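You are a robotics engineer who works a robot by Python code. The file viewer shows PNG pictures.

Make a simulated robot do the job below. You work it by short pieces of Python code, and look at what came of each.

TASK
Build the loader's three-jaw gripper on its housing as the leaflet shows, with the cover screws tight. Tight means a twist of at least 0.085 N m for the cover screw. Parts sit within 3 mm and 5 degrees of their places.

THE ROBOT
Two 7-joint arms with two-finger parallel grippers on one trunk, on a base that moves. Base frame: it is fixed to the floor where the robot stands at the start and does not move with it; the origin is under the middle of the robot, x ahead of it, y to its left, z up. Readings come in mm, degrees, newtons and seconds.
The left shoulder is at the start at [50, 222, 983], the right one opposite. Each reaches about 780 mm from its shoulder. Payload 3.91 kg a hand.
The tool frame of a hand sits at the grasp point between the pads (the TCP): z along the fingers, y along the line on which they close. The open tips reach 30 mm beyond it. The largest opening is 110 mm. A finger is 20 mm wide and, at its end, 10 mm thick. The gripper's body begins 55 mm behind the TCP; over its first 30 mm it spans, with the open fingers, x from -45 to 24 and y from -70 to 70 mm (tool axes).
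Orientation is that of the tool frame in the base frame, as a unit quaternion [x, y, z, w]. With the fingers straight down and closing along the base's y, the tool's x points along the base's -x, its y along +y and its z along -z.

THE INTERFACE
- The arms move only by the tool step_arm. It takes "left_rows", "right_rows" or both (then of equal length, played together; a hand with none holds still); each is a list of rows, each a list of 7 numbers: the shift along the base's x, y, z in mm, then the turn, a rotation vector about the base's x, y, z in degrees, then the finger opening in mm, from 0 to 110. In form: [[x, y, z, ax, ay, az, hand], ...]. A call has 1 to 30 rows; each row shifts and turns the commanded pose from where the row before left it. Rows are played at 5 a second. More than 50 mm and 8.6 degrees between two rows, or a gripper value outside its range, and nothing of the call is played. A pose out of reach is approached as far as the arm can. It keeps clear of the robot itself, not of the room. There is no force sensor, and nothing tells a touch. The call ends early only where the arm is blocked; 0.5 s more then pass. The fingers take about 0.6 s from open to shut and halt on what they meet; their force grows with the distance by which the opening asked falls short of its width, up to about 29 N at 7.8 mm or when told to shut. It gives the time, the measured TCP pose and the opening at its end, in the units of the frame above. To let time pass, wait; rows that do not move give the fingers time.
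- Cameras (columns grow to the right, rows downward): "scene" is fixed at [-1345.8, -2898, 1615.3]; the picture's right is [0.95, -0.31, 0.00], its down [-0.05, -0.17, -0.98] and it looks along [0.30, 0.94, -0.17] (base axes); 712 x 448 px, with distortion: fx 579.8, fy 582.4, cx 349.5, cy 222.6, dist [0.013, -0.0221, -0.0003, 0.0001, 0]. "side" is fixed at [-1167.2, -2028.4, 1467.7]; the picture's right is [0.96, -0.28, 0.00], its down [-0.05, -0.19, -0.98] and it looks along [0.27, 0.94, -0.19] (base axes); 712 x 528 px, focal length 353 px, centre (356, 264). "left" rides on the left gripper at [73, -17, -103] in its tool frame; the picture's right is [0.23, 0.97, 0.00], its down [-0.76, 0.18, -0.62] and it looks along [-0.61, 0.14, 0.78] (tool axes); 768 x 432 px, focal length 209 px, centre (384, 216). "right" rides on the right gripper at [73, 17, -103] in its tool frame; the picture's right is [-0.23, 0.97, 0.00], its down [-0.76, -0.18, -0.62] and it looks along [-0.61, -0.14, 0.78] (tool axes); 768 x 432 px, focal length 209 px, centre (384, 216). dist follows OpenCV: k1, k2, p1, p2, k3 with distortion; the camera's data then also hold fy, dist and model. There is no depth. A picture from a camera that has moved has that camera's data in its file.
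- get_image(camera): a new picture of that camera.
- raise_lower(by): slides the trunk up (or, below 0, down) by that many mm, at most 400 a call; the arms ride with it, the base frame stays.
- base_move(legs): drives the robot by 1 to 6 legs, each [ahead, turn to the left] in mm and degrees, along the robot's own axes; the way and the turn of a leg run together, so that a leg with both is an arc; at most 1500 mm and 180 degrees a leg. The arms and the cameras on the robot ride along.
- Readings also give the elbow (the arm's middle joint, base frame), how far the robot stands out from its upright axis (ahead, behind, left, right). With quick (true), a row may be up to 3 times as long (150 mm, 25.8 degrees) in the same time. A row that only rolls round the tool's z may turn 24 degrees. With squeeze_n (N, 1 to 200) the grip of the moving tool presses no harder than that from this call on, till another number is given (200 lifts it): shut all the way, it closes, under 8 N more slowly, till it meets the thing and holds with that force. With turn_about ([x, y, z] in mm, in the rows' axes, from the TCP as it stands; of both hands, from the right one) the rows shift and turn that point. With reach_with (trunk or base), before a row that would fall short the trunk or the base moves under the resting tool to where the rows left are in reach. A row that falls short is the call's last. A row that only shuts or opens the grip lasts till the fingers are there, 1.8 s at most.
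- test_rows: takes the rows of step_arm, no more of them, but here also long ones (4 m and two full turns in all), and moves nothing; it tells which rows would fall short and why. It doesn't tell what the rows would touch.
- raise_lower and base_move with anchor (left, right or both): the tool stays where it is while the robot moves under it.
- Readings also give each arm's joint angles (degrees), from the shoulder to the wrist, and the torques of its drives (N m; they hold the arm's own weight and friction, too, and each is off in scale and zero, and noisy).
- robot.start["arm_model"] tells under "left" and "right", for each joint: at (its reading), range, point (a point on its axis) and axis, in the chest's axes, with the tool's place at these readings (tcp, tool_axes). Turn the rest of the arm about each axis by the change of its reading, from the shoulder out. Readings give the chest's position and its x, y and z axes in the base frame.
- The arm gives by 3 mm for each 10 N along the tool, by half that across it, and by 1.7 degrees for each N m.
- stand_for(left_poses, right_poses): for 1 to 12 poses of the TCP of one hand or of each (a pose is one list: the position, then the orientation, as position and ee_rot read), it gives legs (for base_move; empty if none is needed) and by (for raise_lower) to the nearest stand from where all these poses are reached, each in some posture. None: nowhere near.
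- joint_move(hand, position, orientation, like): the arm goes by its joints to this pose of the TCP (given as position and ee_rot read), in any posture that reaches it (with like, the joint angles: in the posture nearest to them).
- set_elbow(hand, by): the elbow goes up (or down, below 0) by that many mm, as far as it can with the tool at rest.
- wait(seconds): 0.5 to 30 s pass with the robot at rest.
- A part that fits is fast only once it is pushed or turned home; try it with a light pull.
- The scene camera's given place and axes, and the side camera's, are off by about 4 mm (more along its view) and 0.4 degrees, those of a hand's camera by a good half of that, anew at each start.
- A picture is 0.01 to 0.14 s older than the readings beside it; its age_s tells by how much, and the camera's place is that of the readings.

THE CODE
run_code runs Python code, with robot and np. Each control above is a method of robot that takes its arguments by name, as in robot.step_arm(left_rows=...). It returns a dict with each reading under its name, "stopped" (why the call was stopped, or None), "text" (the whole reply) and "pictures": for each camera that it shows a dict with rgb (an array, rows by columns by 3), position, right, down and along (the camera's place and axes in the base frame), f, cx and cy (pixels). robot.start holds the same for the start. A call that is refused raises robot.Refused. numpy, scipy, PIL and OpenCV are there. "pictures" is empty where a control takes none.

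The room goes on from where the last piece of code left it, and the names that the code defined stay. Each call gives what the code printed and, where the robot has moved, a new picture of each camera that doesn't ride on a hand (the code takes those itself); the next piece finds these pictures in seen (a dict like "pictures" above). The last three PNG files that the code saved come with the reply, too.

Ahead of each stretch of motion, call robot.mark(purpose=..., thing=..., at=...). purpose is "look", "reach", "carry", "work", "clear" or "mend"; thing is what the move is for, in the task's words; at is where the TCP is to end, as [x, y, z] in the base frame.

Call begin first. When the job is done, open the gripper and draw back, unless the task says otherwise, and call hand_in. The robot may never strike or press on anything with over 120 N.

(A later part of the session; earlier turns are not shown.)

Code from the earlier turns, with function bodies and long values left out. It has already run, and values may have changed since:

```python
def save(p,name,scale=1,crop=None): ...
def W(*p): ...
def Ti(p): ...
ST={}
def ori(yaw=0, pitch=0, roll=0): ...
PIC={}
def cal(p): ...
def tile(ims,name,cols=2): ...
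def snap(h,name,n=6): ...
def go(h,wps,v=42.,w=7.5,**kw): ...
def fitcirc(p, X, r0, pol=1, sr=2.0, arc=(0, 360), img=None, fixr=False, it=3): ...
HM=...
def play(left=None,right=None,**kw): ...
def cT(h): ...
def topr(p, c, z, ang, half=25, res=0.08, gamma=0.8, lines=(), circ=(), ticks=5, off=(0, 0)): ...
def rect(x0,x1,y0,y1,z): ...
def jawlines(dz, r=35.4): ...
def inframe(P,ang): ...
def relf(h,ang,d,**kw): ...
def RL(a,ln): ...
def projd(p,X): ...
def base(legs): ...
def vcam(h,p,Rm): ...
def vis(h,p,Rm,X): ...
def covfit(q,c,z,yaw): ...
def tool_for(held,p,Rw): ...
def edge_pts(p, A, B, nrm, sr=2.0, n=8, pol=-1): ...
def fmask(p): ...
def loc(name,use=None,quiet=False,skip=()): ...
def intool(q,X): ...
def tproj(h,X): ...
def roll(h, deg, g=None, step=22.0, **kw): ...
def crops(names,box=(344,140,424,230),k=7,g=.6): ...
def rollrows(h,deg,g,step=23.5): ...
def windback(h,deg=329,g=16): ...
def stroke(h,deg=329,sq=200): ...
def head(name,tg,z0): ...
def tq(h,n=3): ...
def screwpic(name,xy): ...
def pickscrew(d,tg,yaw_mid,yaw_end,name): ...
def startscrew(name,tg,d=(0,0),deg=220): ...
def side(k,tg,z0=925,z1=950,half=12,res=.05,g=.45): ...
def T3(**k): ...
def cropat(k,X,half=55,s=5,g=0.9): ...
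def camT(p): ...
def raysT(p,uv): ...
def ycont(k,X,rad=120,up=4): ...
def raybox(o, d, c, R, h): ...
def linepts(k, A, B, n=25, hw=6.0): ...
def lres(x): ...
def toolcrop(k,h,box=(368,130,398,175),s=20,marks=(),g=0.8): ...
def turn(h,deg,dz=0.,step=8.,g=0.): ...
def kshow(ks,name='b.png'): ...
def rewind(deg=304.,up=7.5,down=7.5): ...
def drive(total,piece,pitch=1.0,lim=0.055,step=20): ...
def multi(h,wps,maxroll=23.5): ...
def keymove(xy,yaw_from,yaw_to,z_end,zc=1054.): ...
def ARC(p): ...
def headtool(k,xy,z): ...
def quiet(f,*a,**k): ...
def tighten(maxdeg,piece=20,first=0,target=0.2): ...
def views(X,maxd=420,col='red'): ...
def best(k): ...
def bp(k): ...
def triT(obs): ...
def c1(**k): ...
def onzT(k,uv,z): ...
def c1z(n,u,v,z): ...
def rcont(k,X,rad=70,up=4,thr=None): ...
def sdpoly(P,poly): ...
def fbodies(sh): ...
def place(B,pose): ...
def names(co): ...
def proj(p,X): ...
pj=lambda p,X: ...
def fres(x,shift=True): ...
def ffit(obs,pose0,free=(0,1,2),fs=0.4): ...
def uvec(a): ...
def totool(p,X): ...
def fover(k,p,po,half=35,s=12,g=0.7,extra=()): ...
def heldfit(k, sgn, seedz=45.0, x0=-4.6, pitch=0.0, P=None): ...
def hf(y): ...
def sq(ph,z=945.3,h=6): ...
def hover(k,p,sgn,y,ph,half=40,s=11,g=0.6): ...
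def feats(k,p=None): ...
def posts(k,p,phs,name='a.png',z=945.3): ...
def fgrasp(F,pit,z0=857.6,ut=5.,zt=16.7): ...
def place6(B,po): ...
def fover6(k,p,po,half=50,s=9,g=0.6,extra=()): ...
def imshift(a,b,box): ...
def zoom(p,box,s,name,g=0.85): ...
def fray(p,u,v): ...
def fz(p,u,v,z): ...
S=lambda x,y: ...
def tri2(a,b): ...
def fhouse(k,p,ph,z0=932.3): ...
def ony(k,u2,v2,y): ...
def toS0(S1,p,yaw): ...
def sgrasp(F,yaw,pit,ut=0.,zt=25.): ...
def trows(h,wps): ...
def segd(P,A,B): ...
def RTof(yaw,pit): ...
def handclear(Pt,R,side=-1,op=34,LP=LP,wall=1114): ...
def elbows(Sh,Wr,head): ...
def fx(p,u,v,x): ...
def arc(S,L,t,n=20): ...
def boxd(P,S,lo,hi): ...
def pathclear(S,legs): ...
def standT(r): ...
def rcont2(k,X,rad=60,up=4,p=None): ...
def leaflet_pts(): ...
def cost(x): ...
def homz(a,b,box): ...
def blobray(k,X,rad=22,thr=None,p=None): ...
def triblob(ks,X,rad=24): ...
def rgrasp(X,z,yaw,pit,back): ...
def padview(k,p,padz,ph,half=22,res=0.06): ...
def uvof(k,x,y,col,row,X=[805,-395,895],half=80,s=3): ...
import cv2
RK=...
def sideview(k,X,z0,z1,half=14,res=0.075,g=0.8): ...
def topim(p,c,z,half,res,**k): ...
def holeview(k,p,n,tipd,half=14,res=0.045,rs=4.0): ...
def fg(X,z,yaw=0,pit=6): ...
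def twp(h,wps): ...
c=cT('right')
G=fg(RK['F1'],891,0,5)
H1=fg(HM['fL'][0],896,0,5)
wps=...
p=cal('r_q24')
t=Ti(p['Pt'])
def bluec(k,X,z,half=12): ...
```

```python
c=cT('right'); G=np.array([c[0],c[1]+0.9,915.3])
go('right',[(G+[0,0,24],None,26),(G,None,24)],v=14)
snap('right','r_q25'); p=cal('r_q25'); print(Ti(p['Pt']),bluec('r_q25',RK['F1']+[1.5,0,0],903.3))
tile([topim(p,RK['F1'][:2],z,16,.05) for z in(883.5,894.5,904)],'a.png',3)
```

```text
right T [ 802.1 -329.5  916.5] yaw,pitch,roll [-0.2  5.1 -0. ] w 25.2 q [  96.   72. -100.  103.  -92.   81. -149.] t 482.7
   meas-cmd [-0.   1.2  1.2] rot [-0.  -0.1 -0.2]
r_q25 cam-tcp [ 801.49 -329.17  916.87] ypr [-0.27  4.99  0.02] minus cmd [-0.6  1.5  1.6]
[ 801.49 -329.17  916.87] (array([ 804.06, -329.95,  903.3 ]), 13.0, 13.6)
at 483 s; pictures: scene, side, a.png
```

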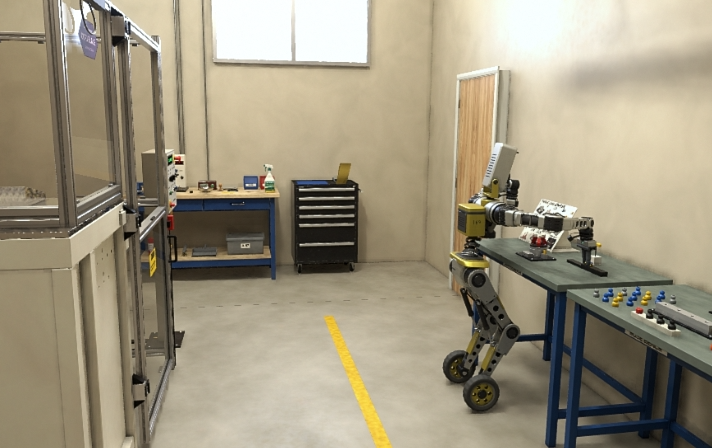

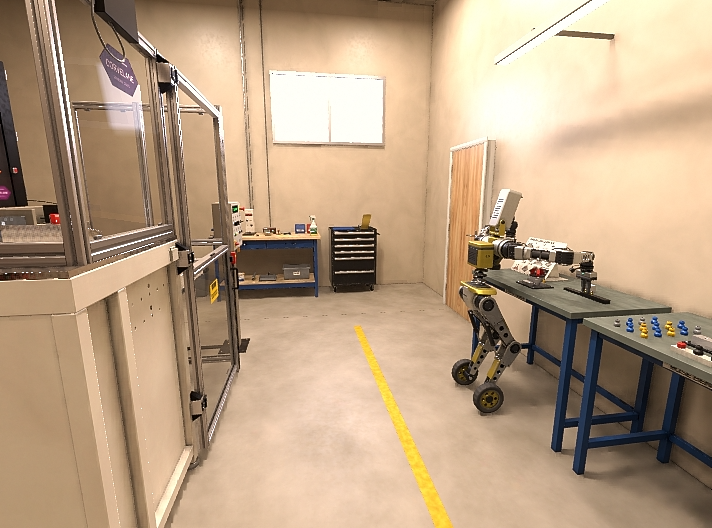

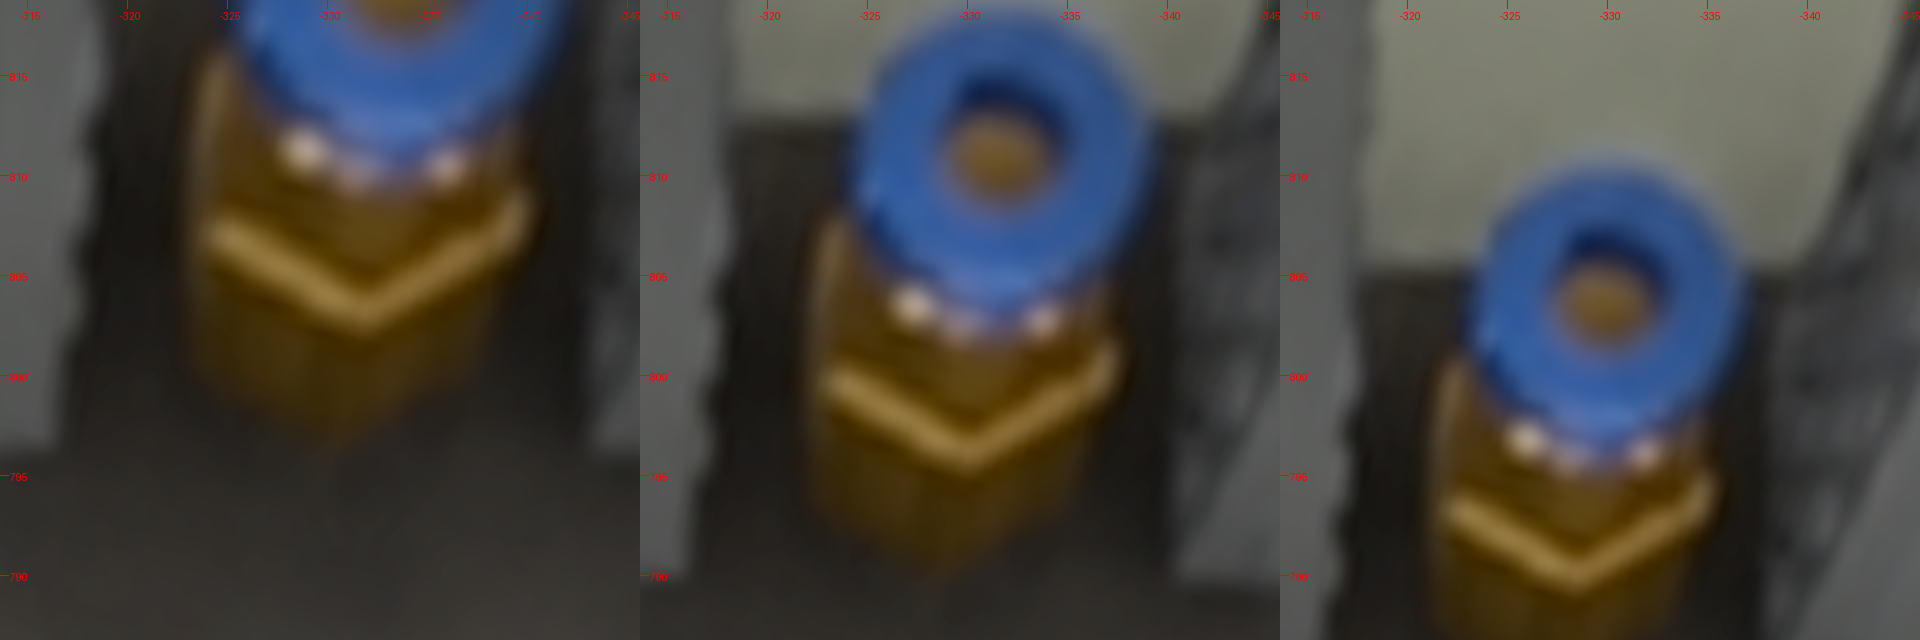

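```python
play(right=[[0]*6+[0]],squeeze_n=10)
play(right=[[0]*6+[0]],squeeze_n=200)
snap('right','r_q26'); p=cal('r_q26'); print(Ti(p['Pt']),bluec('r_q26',RK['F1']+[1.5,0,0],903.3))
c=cT('right')
robot.mark(purpose='carry',thing='fitting to the front block',at=list(W(612,-17.6,950)))
go('right',[(c+[0,0,24],None,None),(c+[0,0,50],None,None)],v=14)
snap('right','r_q27'); p=cal('r_q27'); t=Ti(p['Pt'])
tile([toolcrop(k,'right',box=(353,135,413,215),s=10) for k in('r_q25','r_q26','r_q27')],'a.png',3)
f=fitcirc(p,np.array([804,-329.5,883.5]),4.4,pol=1,sr=2.5); print(f,(f[0]-t) if f else None)
sideview('r_q27',t+[2.4,-0.5,-40],t[2]-60,t[2]+2).save('b.png')
```

```text
right T [ 801.8 -329.7  916.5] yaw,pitch,roll [-0.2  5.2 -0.1] w 15.1 q [  96.   72. -100.  103.  -92.   81. -149.] t 483.9
   meas-cmd [-0.3  1.   1.2] rot [-0.1 -0.2 -0.2]
right T [ 801.8 -329.7  916.5] yaw,pitch,roll [-0.2  5.2 -0.1] w 14.7 q [  95.   72. -100.  103.  -92.   81. -149.] t 484.6
   meas-cmd [-0.3  1.   1.2] rot [-0.1 -0.2 -0.2]
r_q26 cam-tcp [ 801.3  -329.31  916.88] ypr [-0.28  5.06 -0.02] minus cmd [-0.8  1.4  1.6]
[ 801.3  -329.31  916.88] (array([ 803.55, -330.07,  903.3 ]), 11.7, 13.4)
right T [ 801.7 -329.7  968.2] yaw,pitch,roll [-0.2  5.2 -0.1] w 14.7 q [ 100.   71.  -96.  103.  -89.   89. -149.] t 486.0
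   meas-cmd [-0.4  1.   2.9] rot [-0.1 -0.2 -0.2]
r_q27 cam-tcp [ 801.41 -328.28  967.47] ypr [-0.33  5.11 -0.09] minus cmd [-0.7  2.4  2.2]
(array([ 803.42, -329.19,  883.5 ]), np.float64(4.261042038140609), 0.8333333333333334, 31.85128909825565) [  2.01  -0.92 -83.97]
at 486 s; pictures: scene, side, a.png, b.png
```

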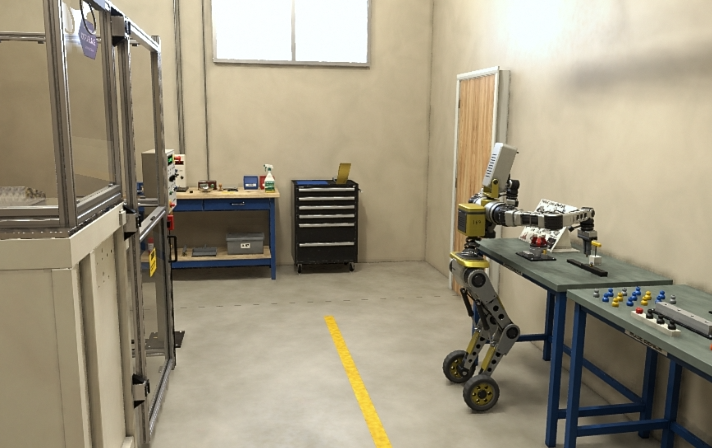

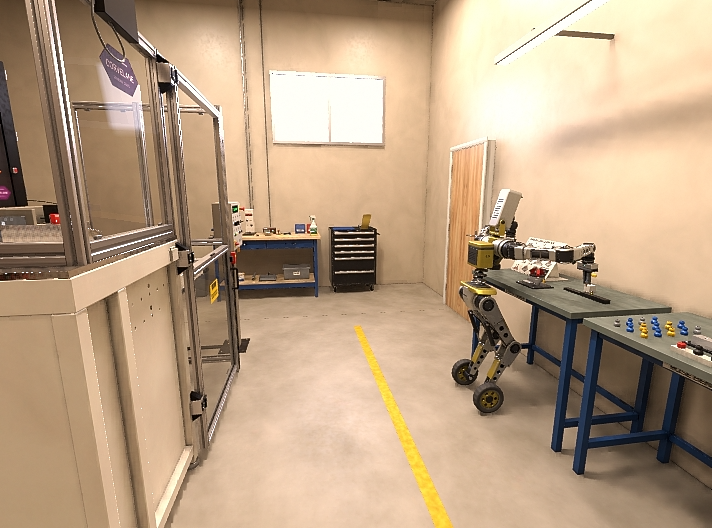

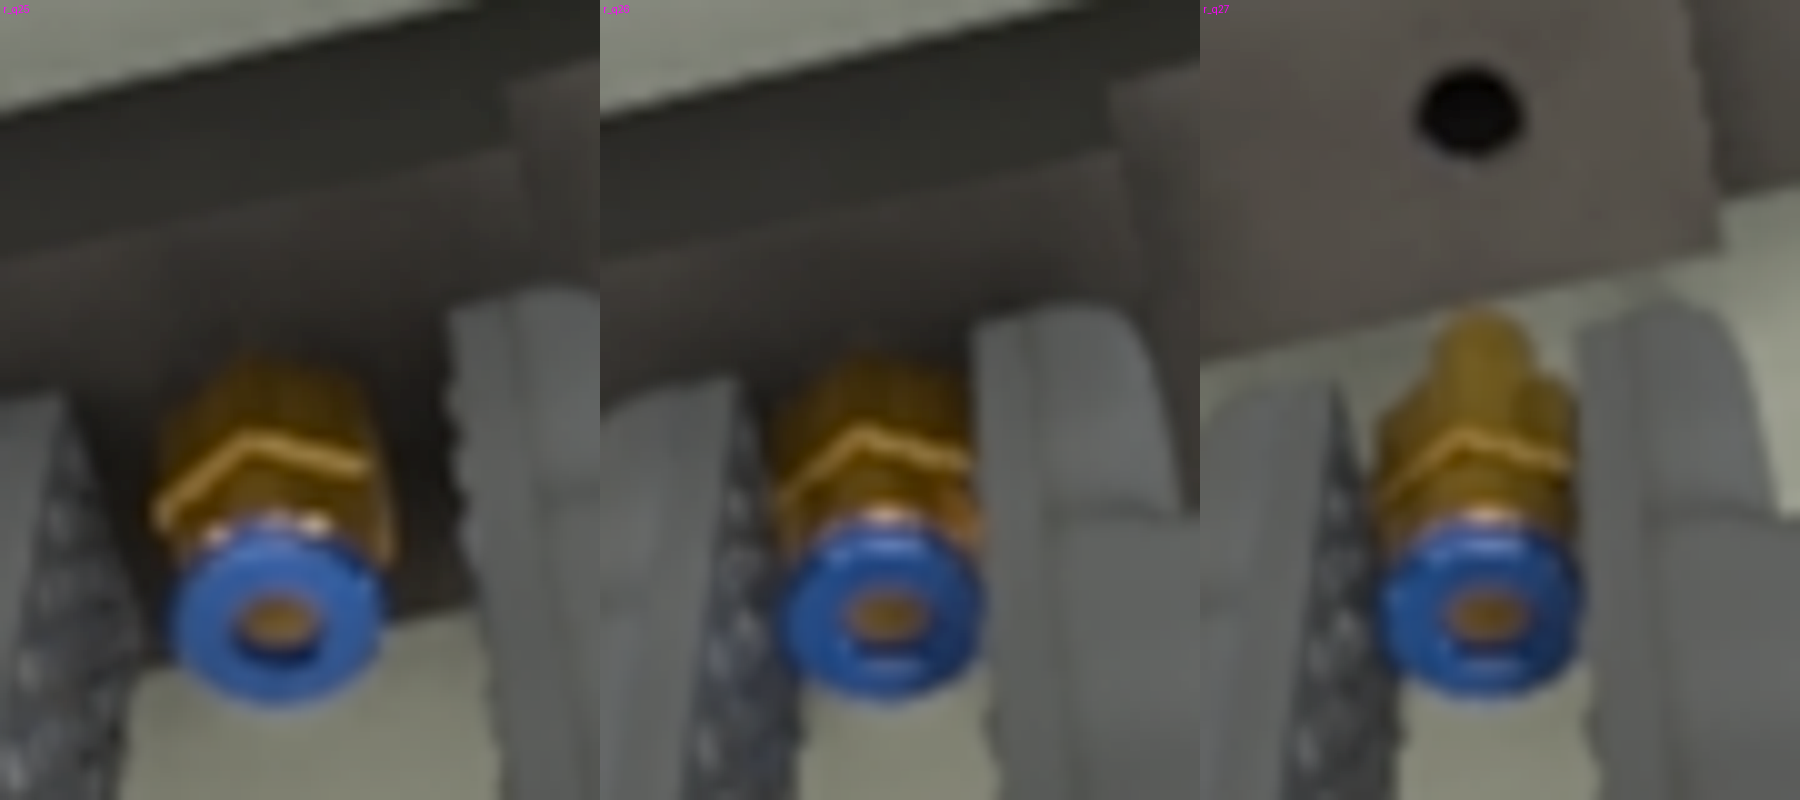

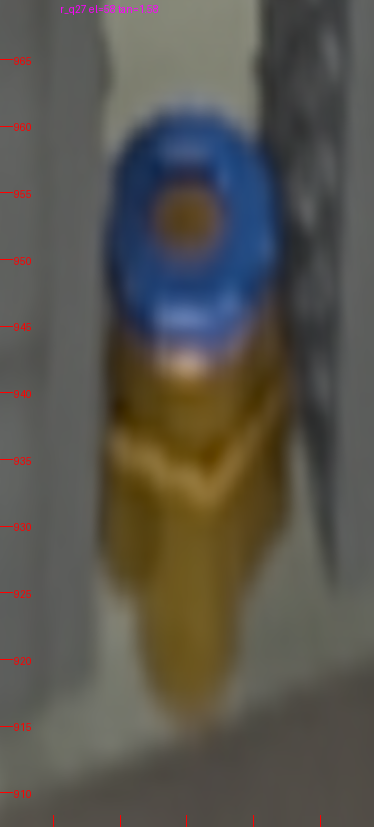

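```python
go('right',[([735,-160,1055],None,None),([622,-25,1055],None,None),([612,-18.9,1020],None,None),([612,-18.9,948],None,None)])
snap('right','r_q28'); p=loc('r_q28'); save(PIC['r_q28'],'b.png',2)
tile(holeview('r_q28',p,'fL',46.7,rs=3.7),'a.png',2)
```

```text
right T [612.7 -17.  948.5] yaw,pitch,roll [-0.2  5.2 -0.1] w 14.7 q [ 107.   23. -100.  140.  -86.   78.  -65.] t 489.0
   meas-cmd [0.7 1.9 0.5] rot [-0.1 -0.2 -0.2]
r_q28 cam-tcp [610.27 -17.07 949.32] ypr [-0.32  5.1   0.01] minus cmd [-1.7  1.8  1.3]
loc r_q28 ['fR', 'pFL', 'pFR'] ['fF', 'fLs', 'fRs', 'sLf', 'sLo', 'sRf'] shift [ 0.72  0.06 -1.35] rms 1.07 TCP [611.01 -16.89 947.97] minus cmd [-0.99  2.01 -0.03]
at 489 s; pictures: scene, side, b.png, a.png
```

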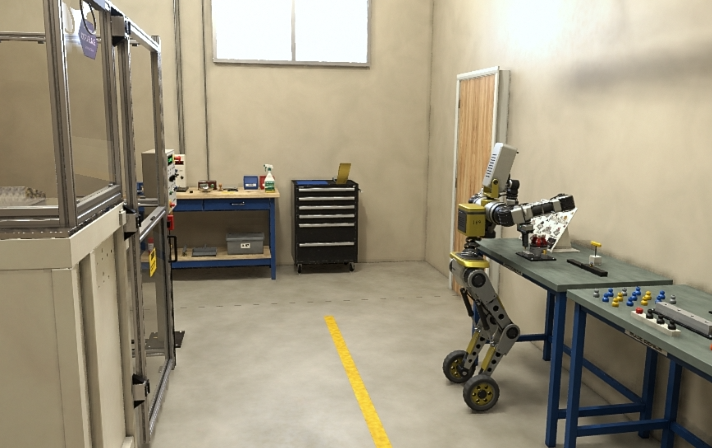

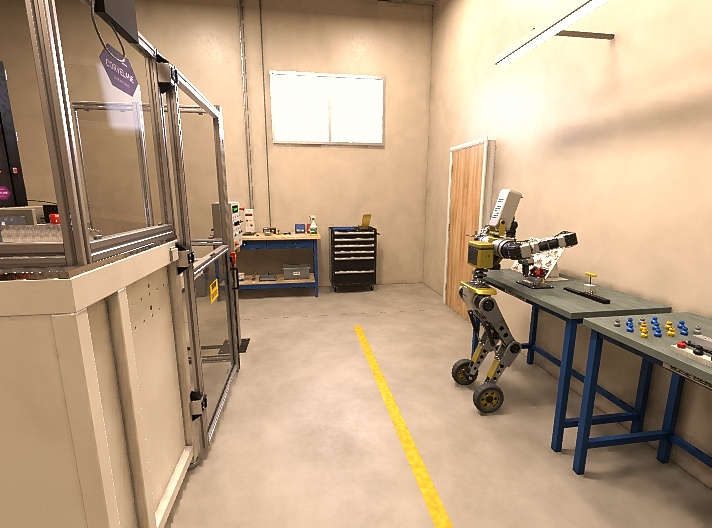

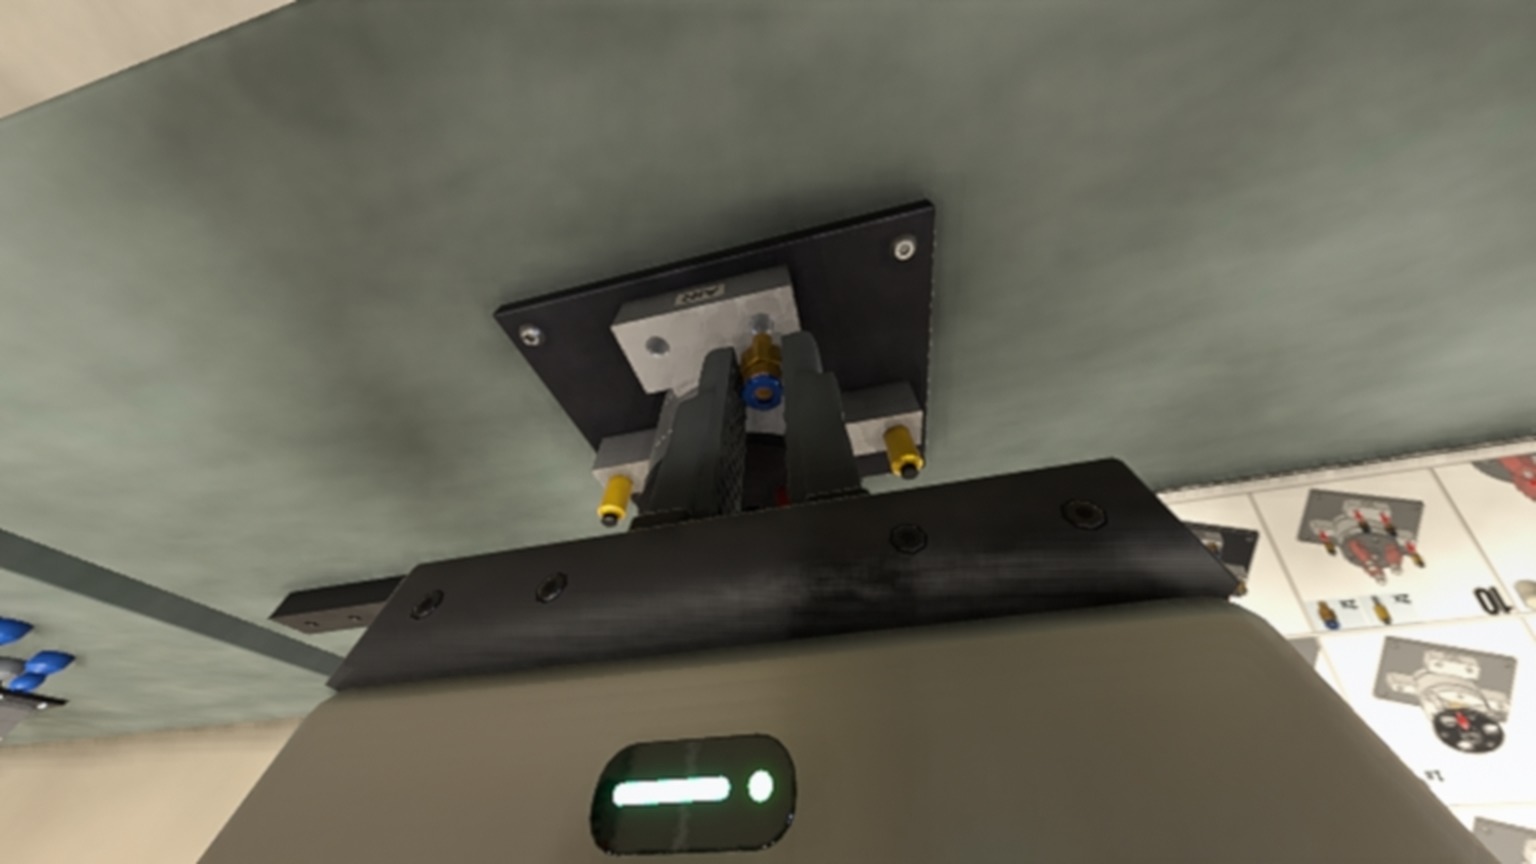

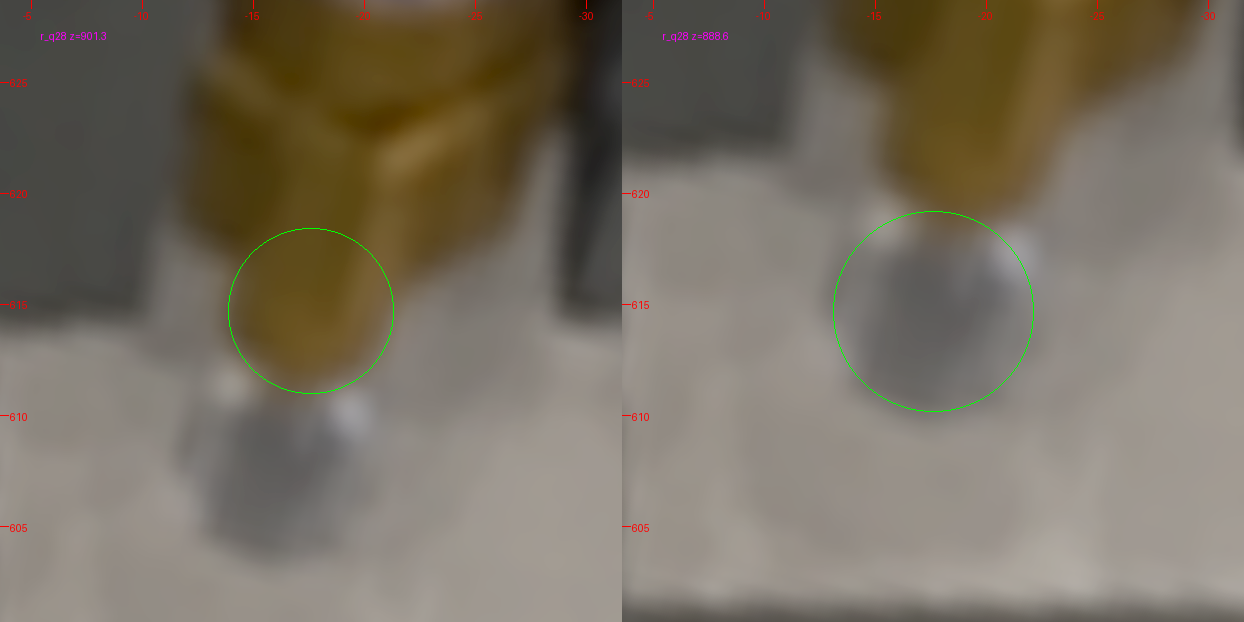

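```python
tile([toolcrop(k,'right',box=(363,150,401,210),s=14) for k in('r_q26','r_q27','r_q28')],'a.png',3)
p=loc('r_q28',skip=('sLf','sLo','sRf','sR','sL','sRo','sLb','sRb'))
for z in(888.6,):
    print(fitcirc(p,HM['fR'][0],4.5,pol=1,sr=1.5),fitcirc(p,HM['fL'][0],4.5,pol=1,sr=1.5))
topim(p,[614.7,-40],888.6,45,0.1,gamma=0.7).save('b.png')
```

```text
loc r_q28 ['fR', 'pFL', 'pFR'] ['fF', 'fLs', 'fRs'] shift [ 0.64  0.02 -1.32] rms 1.38 TCP [610.96 -16.86 948.01] minus cmd [-1.04  2.04  0.01]
(array([613.88, -61.64, 888.6 ]), np.float64(4.322232900352271), 0.75, 45.419040450391606) (array([613.81, -17.84, 888.6 ]), np.float64(4.073845653368216), 0.6458333333333333, 21.32318638930308)
at 489 s; pictures: a.png, b.png
```

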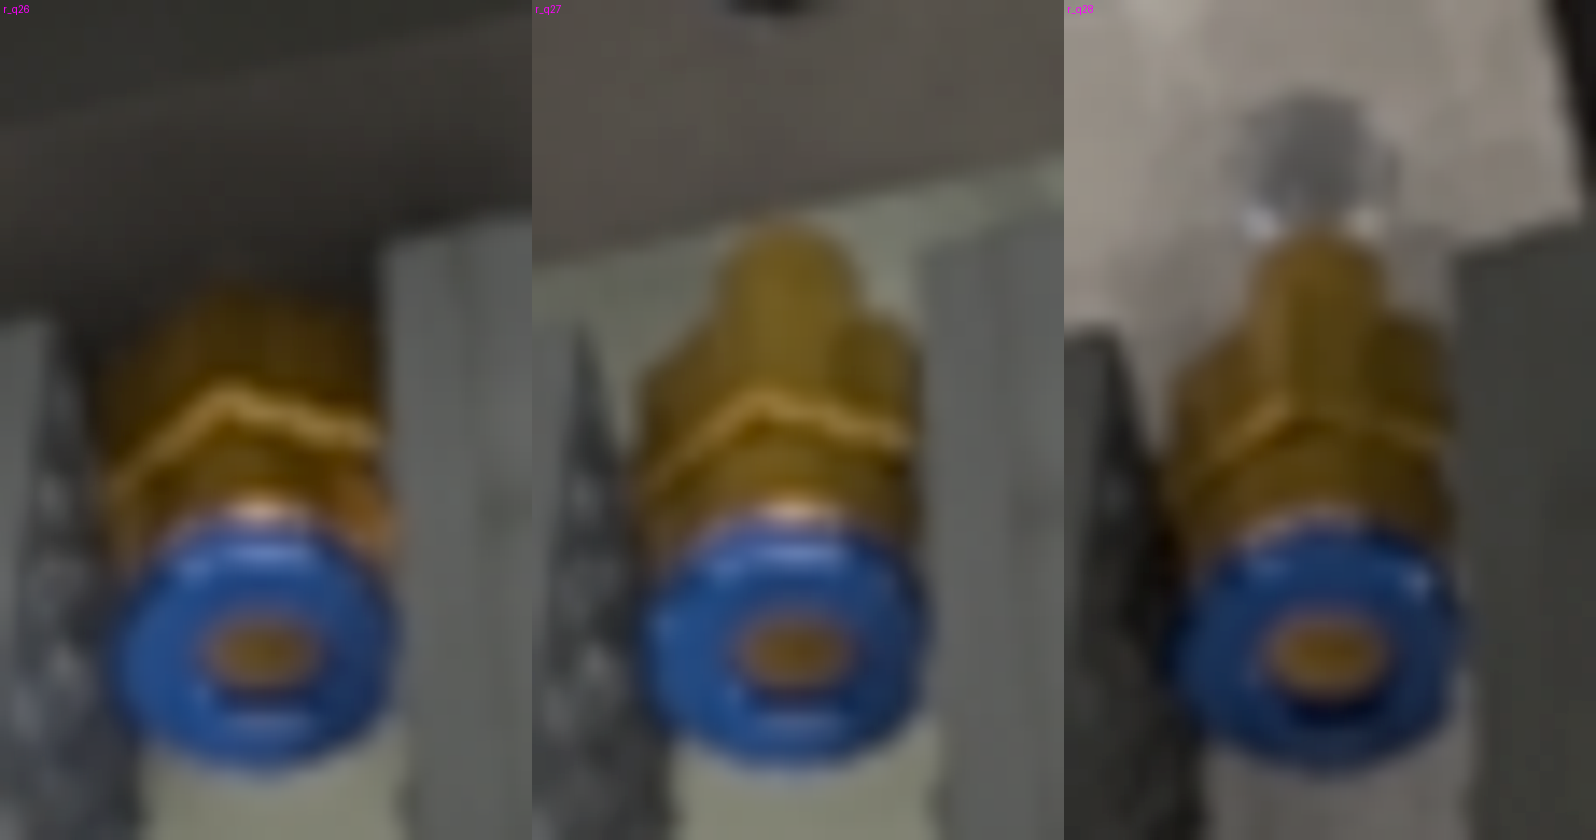

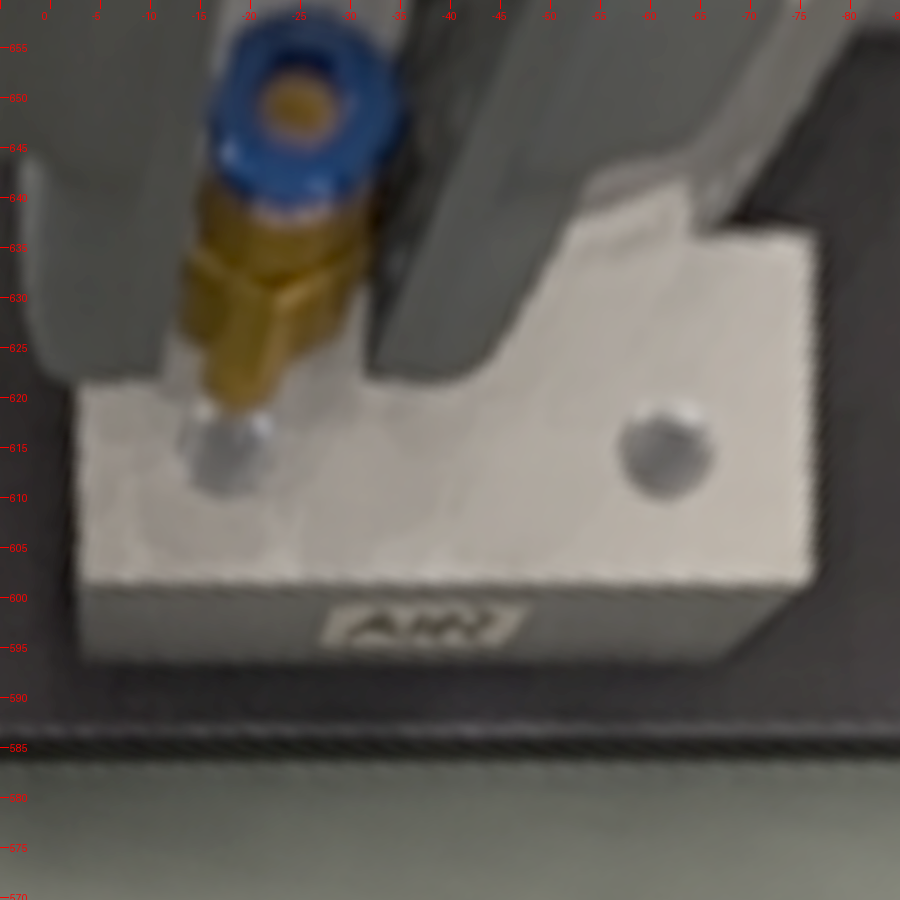

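```python
c=cT('right')
go('right',[(c+[1.2,0,-6],None,None),([c[0]+1.2,c[1],931],None,None)],v=5)
snap('right','r_q29'); p=loc('r_q29',skip=('sLf','sLo','sRf','sR','sL','sRo','sLb','sRb','fR','fL'))
tile(holeview('r_q29',p,'fL',33.4,rs=7),'a.png',2); print(cT('right'))
```

```text
right T [612.8 -18.5 932.6] yaw,pitch,roll [-0.3  5.2 -0.1] w 14.7 q [ 105.   23. -102.  140.  -90.   78.  -65.] t 490.3
   meas-cmd [-0.4  0.4  1.6] rot [-0.1 -0.2 -0.3]
r_q29 cam-tcp [611.83 -17.45 933.64] ypr [-0.42  5.15 -0.12] minus cmd [-1.4  1.4  2.6]
loc r_q29 ['pFL', 'pFR'] ['fF', 'fRs'] shift [ 0.53  0.27 -1.21] rms 0.37 TCP [612.4  -17.05 932.43] minus cmd [-0.8   1.85  1.43]
[613.2 -18.9 931. ]
at 490 s; pictures: scene, side, a.png
```

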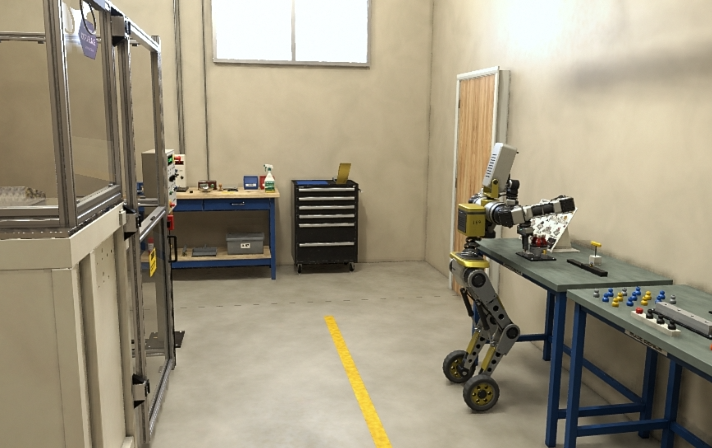

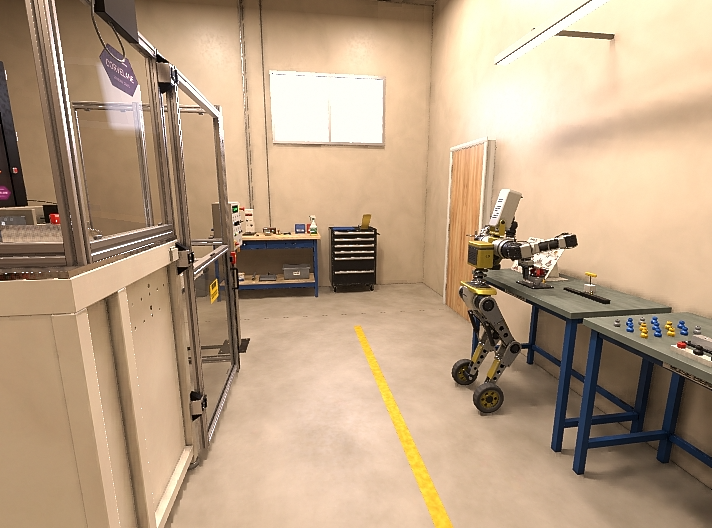

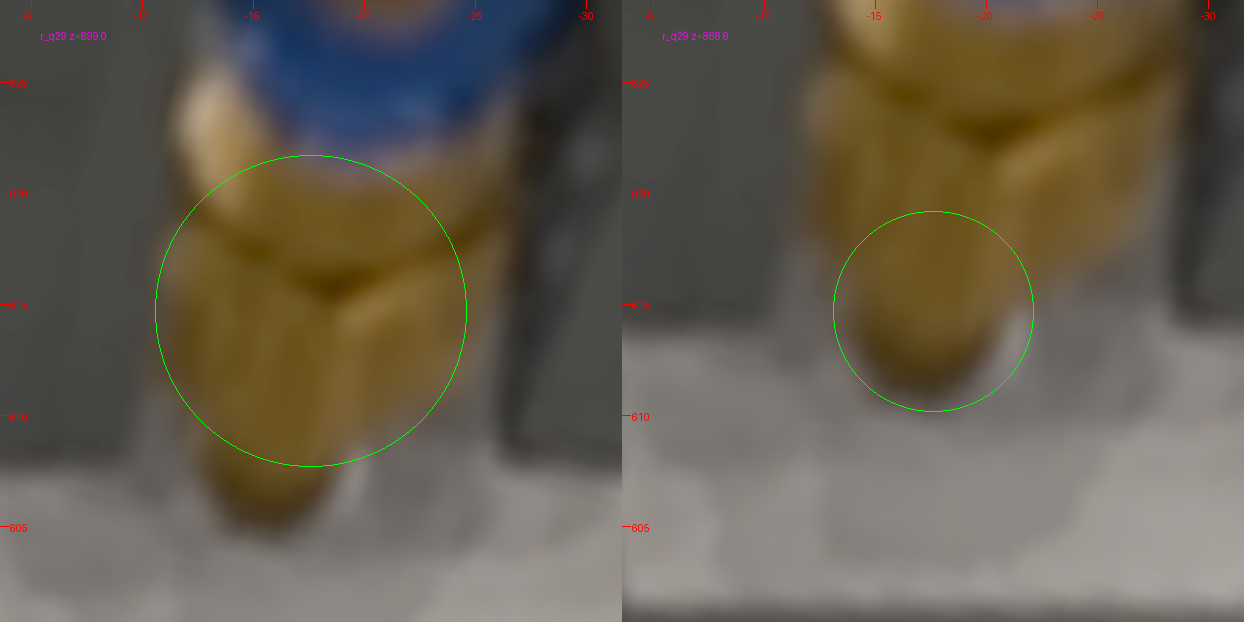

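```python
SK=('sLf','sLo','sRf','sR','sL','sRo','sLb','sRb','fR','fL')
c=cT('right')
robot.mark(purpose='work',thing='press the fitting home',at=list(W(c[0],c[1],922)))
go('right',[([c[0]+0.1,c[1]-0.1,925.5],None,None)],v=3)
snap('right','r_q30'); p=loc('r_q30',skip=SK)
if Ti(p['Pt'])[2]<929.5:
    go('right',[([c[0]+0.1,c[1]-0.1,919.5],None,None)],v=3)
    snap('right','r_q31'); p=loc('r_q31',skip=SK)
    tile(holeview('r_q31',p,'fL',33.4,rs=7),'a.png',2)
```

```text
right T [612.2 -18.1 927.4] yaw,pitch,roll [-0.2  4.9 -0.1] w 14.7 q [ 105.   23. -103.  140.  -91.   77.  -65.] t 491.1
   meas-cmd [-1.1  0.9  1.9] rot [-0.1  0.1 -0.2]
r_q30 cam-tcp [612.62 -17.38 926.57] ypr [-0.28  4.91 -0.05] minus cmd [-0.7  1.6  1.1]
loc r_q30 ['pFL', 'pFR'] ['fF', 'fRs'] shift [-0.03  0.01  0.13] rms 0.19 TCP [612.61 -17.31 926.7 ] minus cmd [-0.69  1.69  1.2 ]
right T [612.4 -18.1 922.1] yaw,pitch,roll [-0.2  5.1 -0. ] w 14.7 q [ 104.   22. -104.  140.  -92.   77.  -64.] t 491.9
   meas-cmd [-0.9  0.9  2.6] rot [-0.  -0.1 -0.2]
r_q31 cam-tcp [612.12 -16.99 923.19] ypr [-0.31  5.01  0.01] minus cmd [-1.2  2.   3.7]
loc r_q31 ['pFL', 'pFR'] ['fF', 'fRs'] shift [-0.01 -0.5  -0.99] rms 0.26 TCP [612.13 -17.43 922.2 ] minus cmd [-1.17  1.57  2.7 ]
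at 492 s; pictures: scene, side, a.png
```

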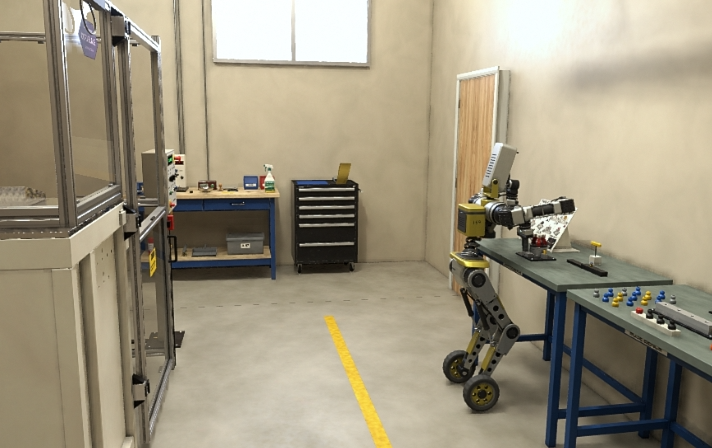

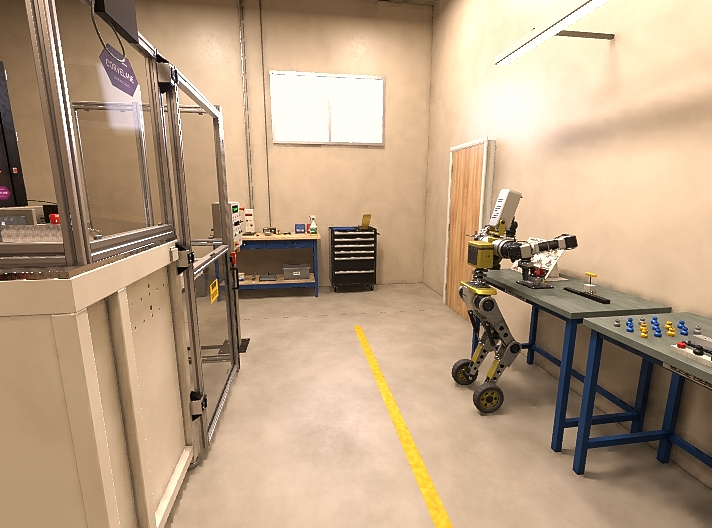

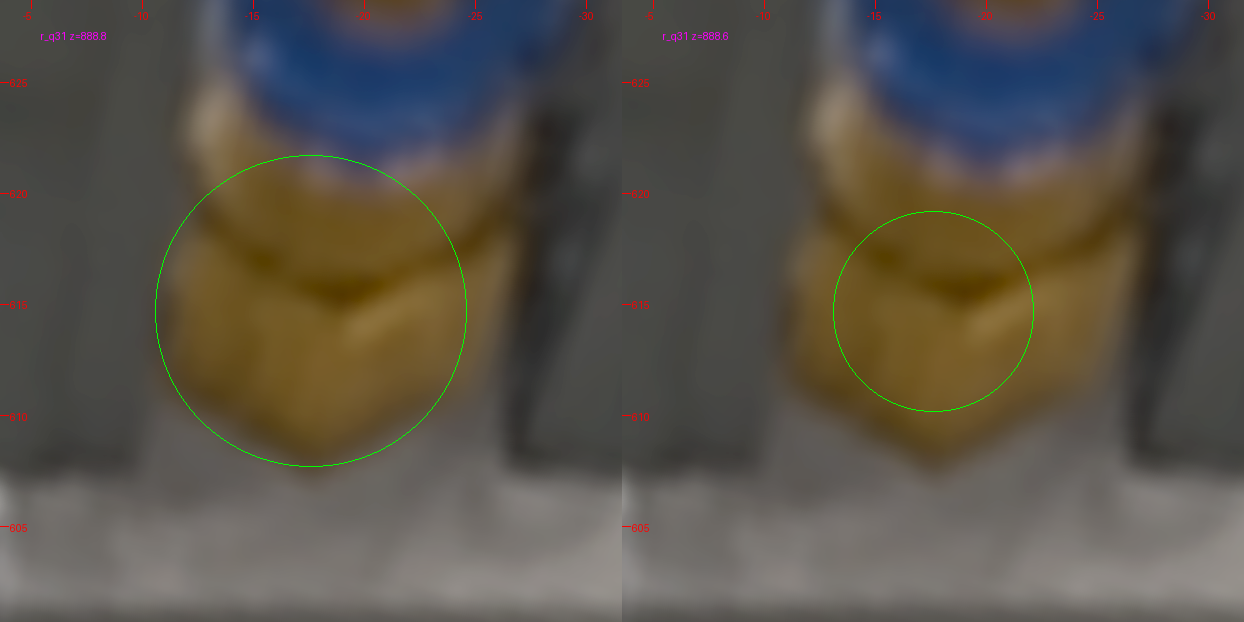

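```python
c=cT('right')
go('right',[([c[0],c[1],914.3],None,None)],v=2.7)
snap('right','r_q32'); p=loc('r_q32',skip=SK); zs=Ti(p['Pt'])[2]
robot.mark(purpose='work',thing='light pull on the fitting',at=list(W(c[0],c[1],923)))
go('right',[([c[0],c[1],zs+0.9],None,None)],v=4.5)
snap('right','r_q33'); p=loc('r_q33',skip=SK)
print('shift of plate in picture',imshift('r_q32','r_q33',(245,165,285,205)),imshift('r_q32','r_q33',(440,125,475,160)))
tile([toolcrop(k,'right',box=(353,145,413,215),s=10) for k in('r_q31','r_q32','r_q33')],'a.png',3)
```

```text
right T [613.2 -19.  920.9] yaw,pitch,roll [-0.2  5.2 -0.1] w 14.8 q [ 104.   22. -104.  140.  -93.   77.  -64.] t 492.8
   meas-cmd [-0.1 -0.   6.6] rot [-0.1 -0.2 -0.2]
r_q32 cam-tcp [611.5  -18.06 921.  ] ypr [-0.26  5.21 -0.05] minus cmd [-1.8  0.9  6.7]
loc r_q32 ['pFL', 'pFR'] ['fF', 'fRs'] shift [ 0.88  0.56 -0.75] rms 0.31 TCP [612.39 -17.43 920.25] minus cmd [-0.91  1.57  5.95]
right T [613.2 -19.  920.9] yaw,pitch,roll [-0.2  5.1 -0. ] w 14.7 q [ 104.   22. -104.  140.  -93.   77.  -64.] t 493.5
   meas-cmd [-0.1 -0.  -0.2] rot [-0.  -0.1 -0.2]
r_q33 cam-tcp [611.5  -18.1  921.01] ypr [-0.23  5.08 -0.05] minus cmd [-1.8  0.9 -0.1]
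loc r_q33 ['pFL', 'pFR'] ['fF', 'fRs'] shift [ 0.96  0.6  -0.77] rms 0.31 TCP [612.48 -17.43 920.23] minus cmd [-0.82  1.57 -0.92]
shift of plate in picture [ 0.   -0.02] [0.01 0.05]
at 494 s; pictures: scene, side, a.png
```

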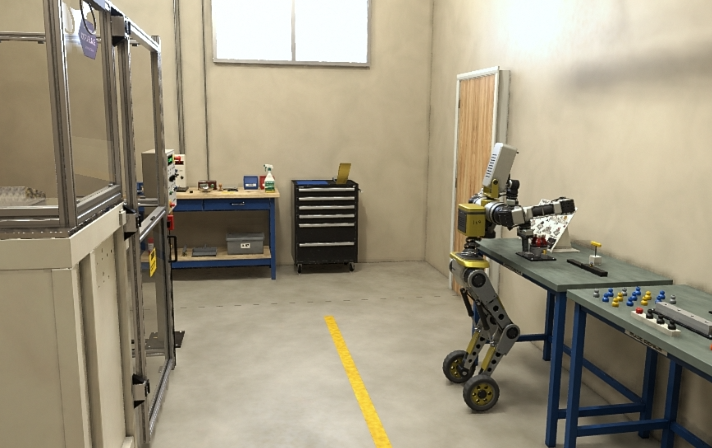

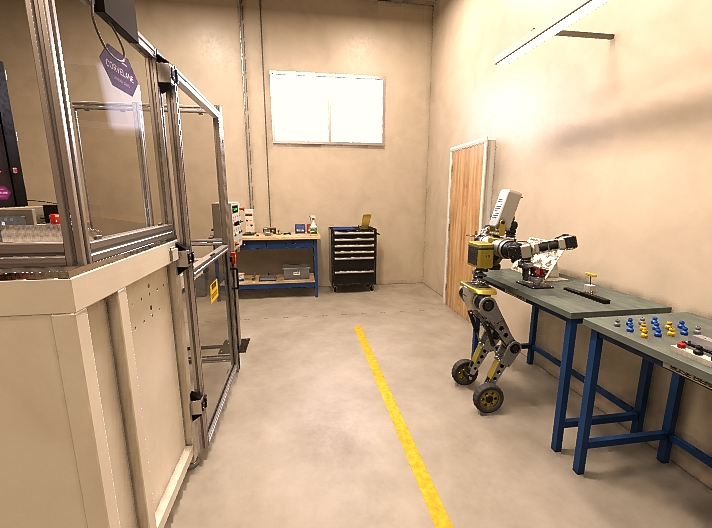

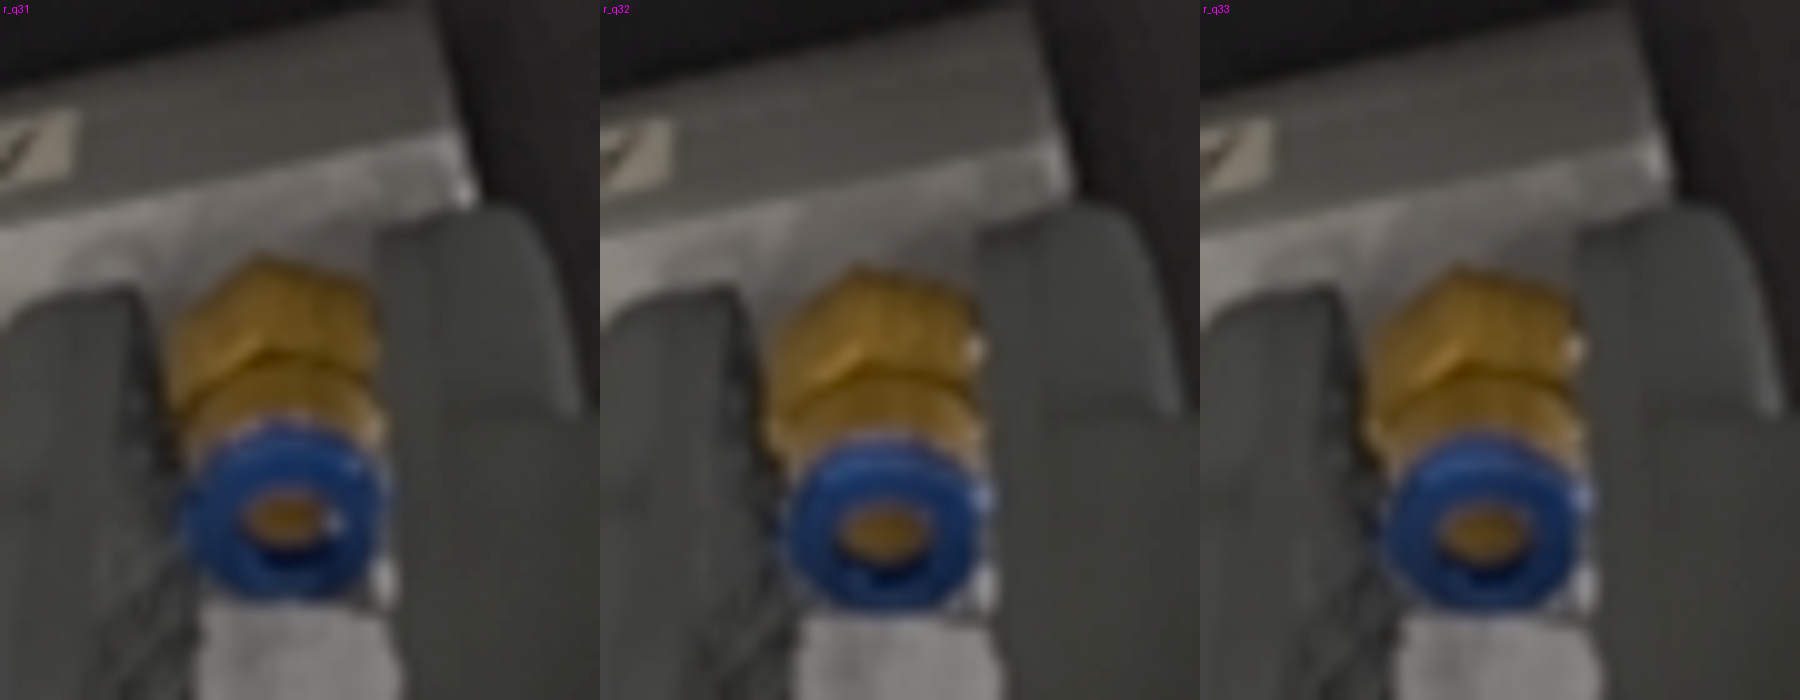

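```python
c=cT('right')
G=fg(RK['F2']+[1.3,0,0],891,0,1.5)-[3,0,0]; H2=fg(HM['fR'][0],896,0,1.5)-[3,0,0]; print(G,H2)
wps=[([c[0]-1,c[1],975],None,26),([c[0]+3,c[1]-3,1040],None,26),([735,-160,1040],ori(0,2.5),28),(G+[-5,10,75],ori(0,1.5),28),(G+[0.5,-1.5,42],None,28)]
t=twp('right',wps+[(G,None,None),(G+[0,0,60],None,None),([735,-170,1055],None,None),([622,-68,1055],None,None),([H2[0],H2[1]-2,1020],None,None),(H2+[0,-2,45],None,None),(H2+[0,-2,20],None,None),(H2-[0,2,8],None,None)]); print(t)
if 'every row' in t:
    robot.mark(purpose='clear',thing='fitting',at=list(W(c[0],c[1],975)))
    play(right=[[0,0,0,0,0,0,24]])
    snap('right','r_q34'); loc('r_q34',skip=SK)
    go('right',wps[:1],v=22)
    snap('right','r_q35'); p=loc('r_q35',skip=SK)
    robot.mark(purpose='reach',thing='second fitting',at=list(W(*G)))
    go('right',wps[1:])
    snap('right','r_q36'); p=cal('r_q36'); print(Ti(p['Pt']),bluec('r_q36',RK['F2']+[1.5,0,0],903.3))
    for X in([803,-419.5,883.5],[803,-329.5,883.5]): print(fitcirc(p,np.array(X),4.4,pol=1,sr=2.5))
    tile([cropat('r_q35',HM['fL'][0],35,9),topim(p,RK['F2'][:2],894.5,16,.05)],'a.png',2)
```

```text
[ 800.44 -374.6   916.29] [611.04 -61.8  921.29]
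every row is in reach
right T [612.7 -18.2 922.6] yaw,pitch,roll [-0.2  4.9 -0. ] w 23.5 q [ 104.   22. -104.  140.  -92.   77.  -64.] t 494.1
   meas-cmd [-0.6  0.8  1.5] rot [-0.   0.1 -0.2]
r_q34 cam-tcp [612.25 -18.25 920.97] ypr [-0.38  4.93  0.07] minus cmd [-1.   0.7 -0.2]
loc r_q34 ['pFL', 'pFR'] ['fF', 'fRs'] shift [0.39 0.4  0.36] rms 0.14 TCP [612.72 -17.6  921.35] minus cmd [-0.58  1.4   0.2 ]
right T [611.3 -18.2 977.8] yaw,pitch,roll [-0.2  5.1 -0. ] w 25.9 q [111.  24. -95. 139. -80.  80. -68.] t 495.6
   meas-cmd [-1.   0.8  2.8] rot [-0.  -0.1 -0.2]
r_q35 cam-tcp [612.41 -18.6  976.64] ypr [-0.38  5.12  0.06] minus cmd [0.1 0.4 1.6]
loc r_q35 ['pFL'] ['fF', 'fLs', 'fRs'] shift [-0.79  0.97 -0.32] rms 0.24 TCP [611.59 -17.58 976.29] minus cmd [-0.71  1.42  1.29]
right T [ 801.7 -375.4  961. ] yaw,pitch,roll [-0.3  1.4 -0.5] w 27.9 q [ 100.   73.  -97.   95.  -88.   91. -159.] t 498.6
   meas-cmd [0.7 0.7 2.7] rot [-0.5  0.1 -0.3]
r_q36 cam-tcp [ 801.07 -374.12  959.41] ypr [-0.31  1.48 -0.25] minus cmd [0.1 2.  1.1]
[ 801.07 -374.12  959.41] (array([ 804.31, -373.62,  903.3 ]), 14.0, 14.4)
(array([ 803.6 , -418.38,  883.5 ]), np.float64(4.2526802591413935), 0.9375, 27.06882280670918)
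(array([ 803.71, -329.14,  883.5 ]), np.float64(4.294534722166812), 0.7916666666666666, 35.22262161214944)
at 499 s; pictures: scene, side, a.png
```

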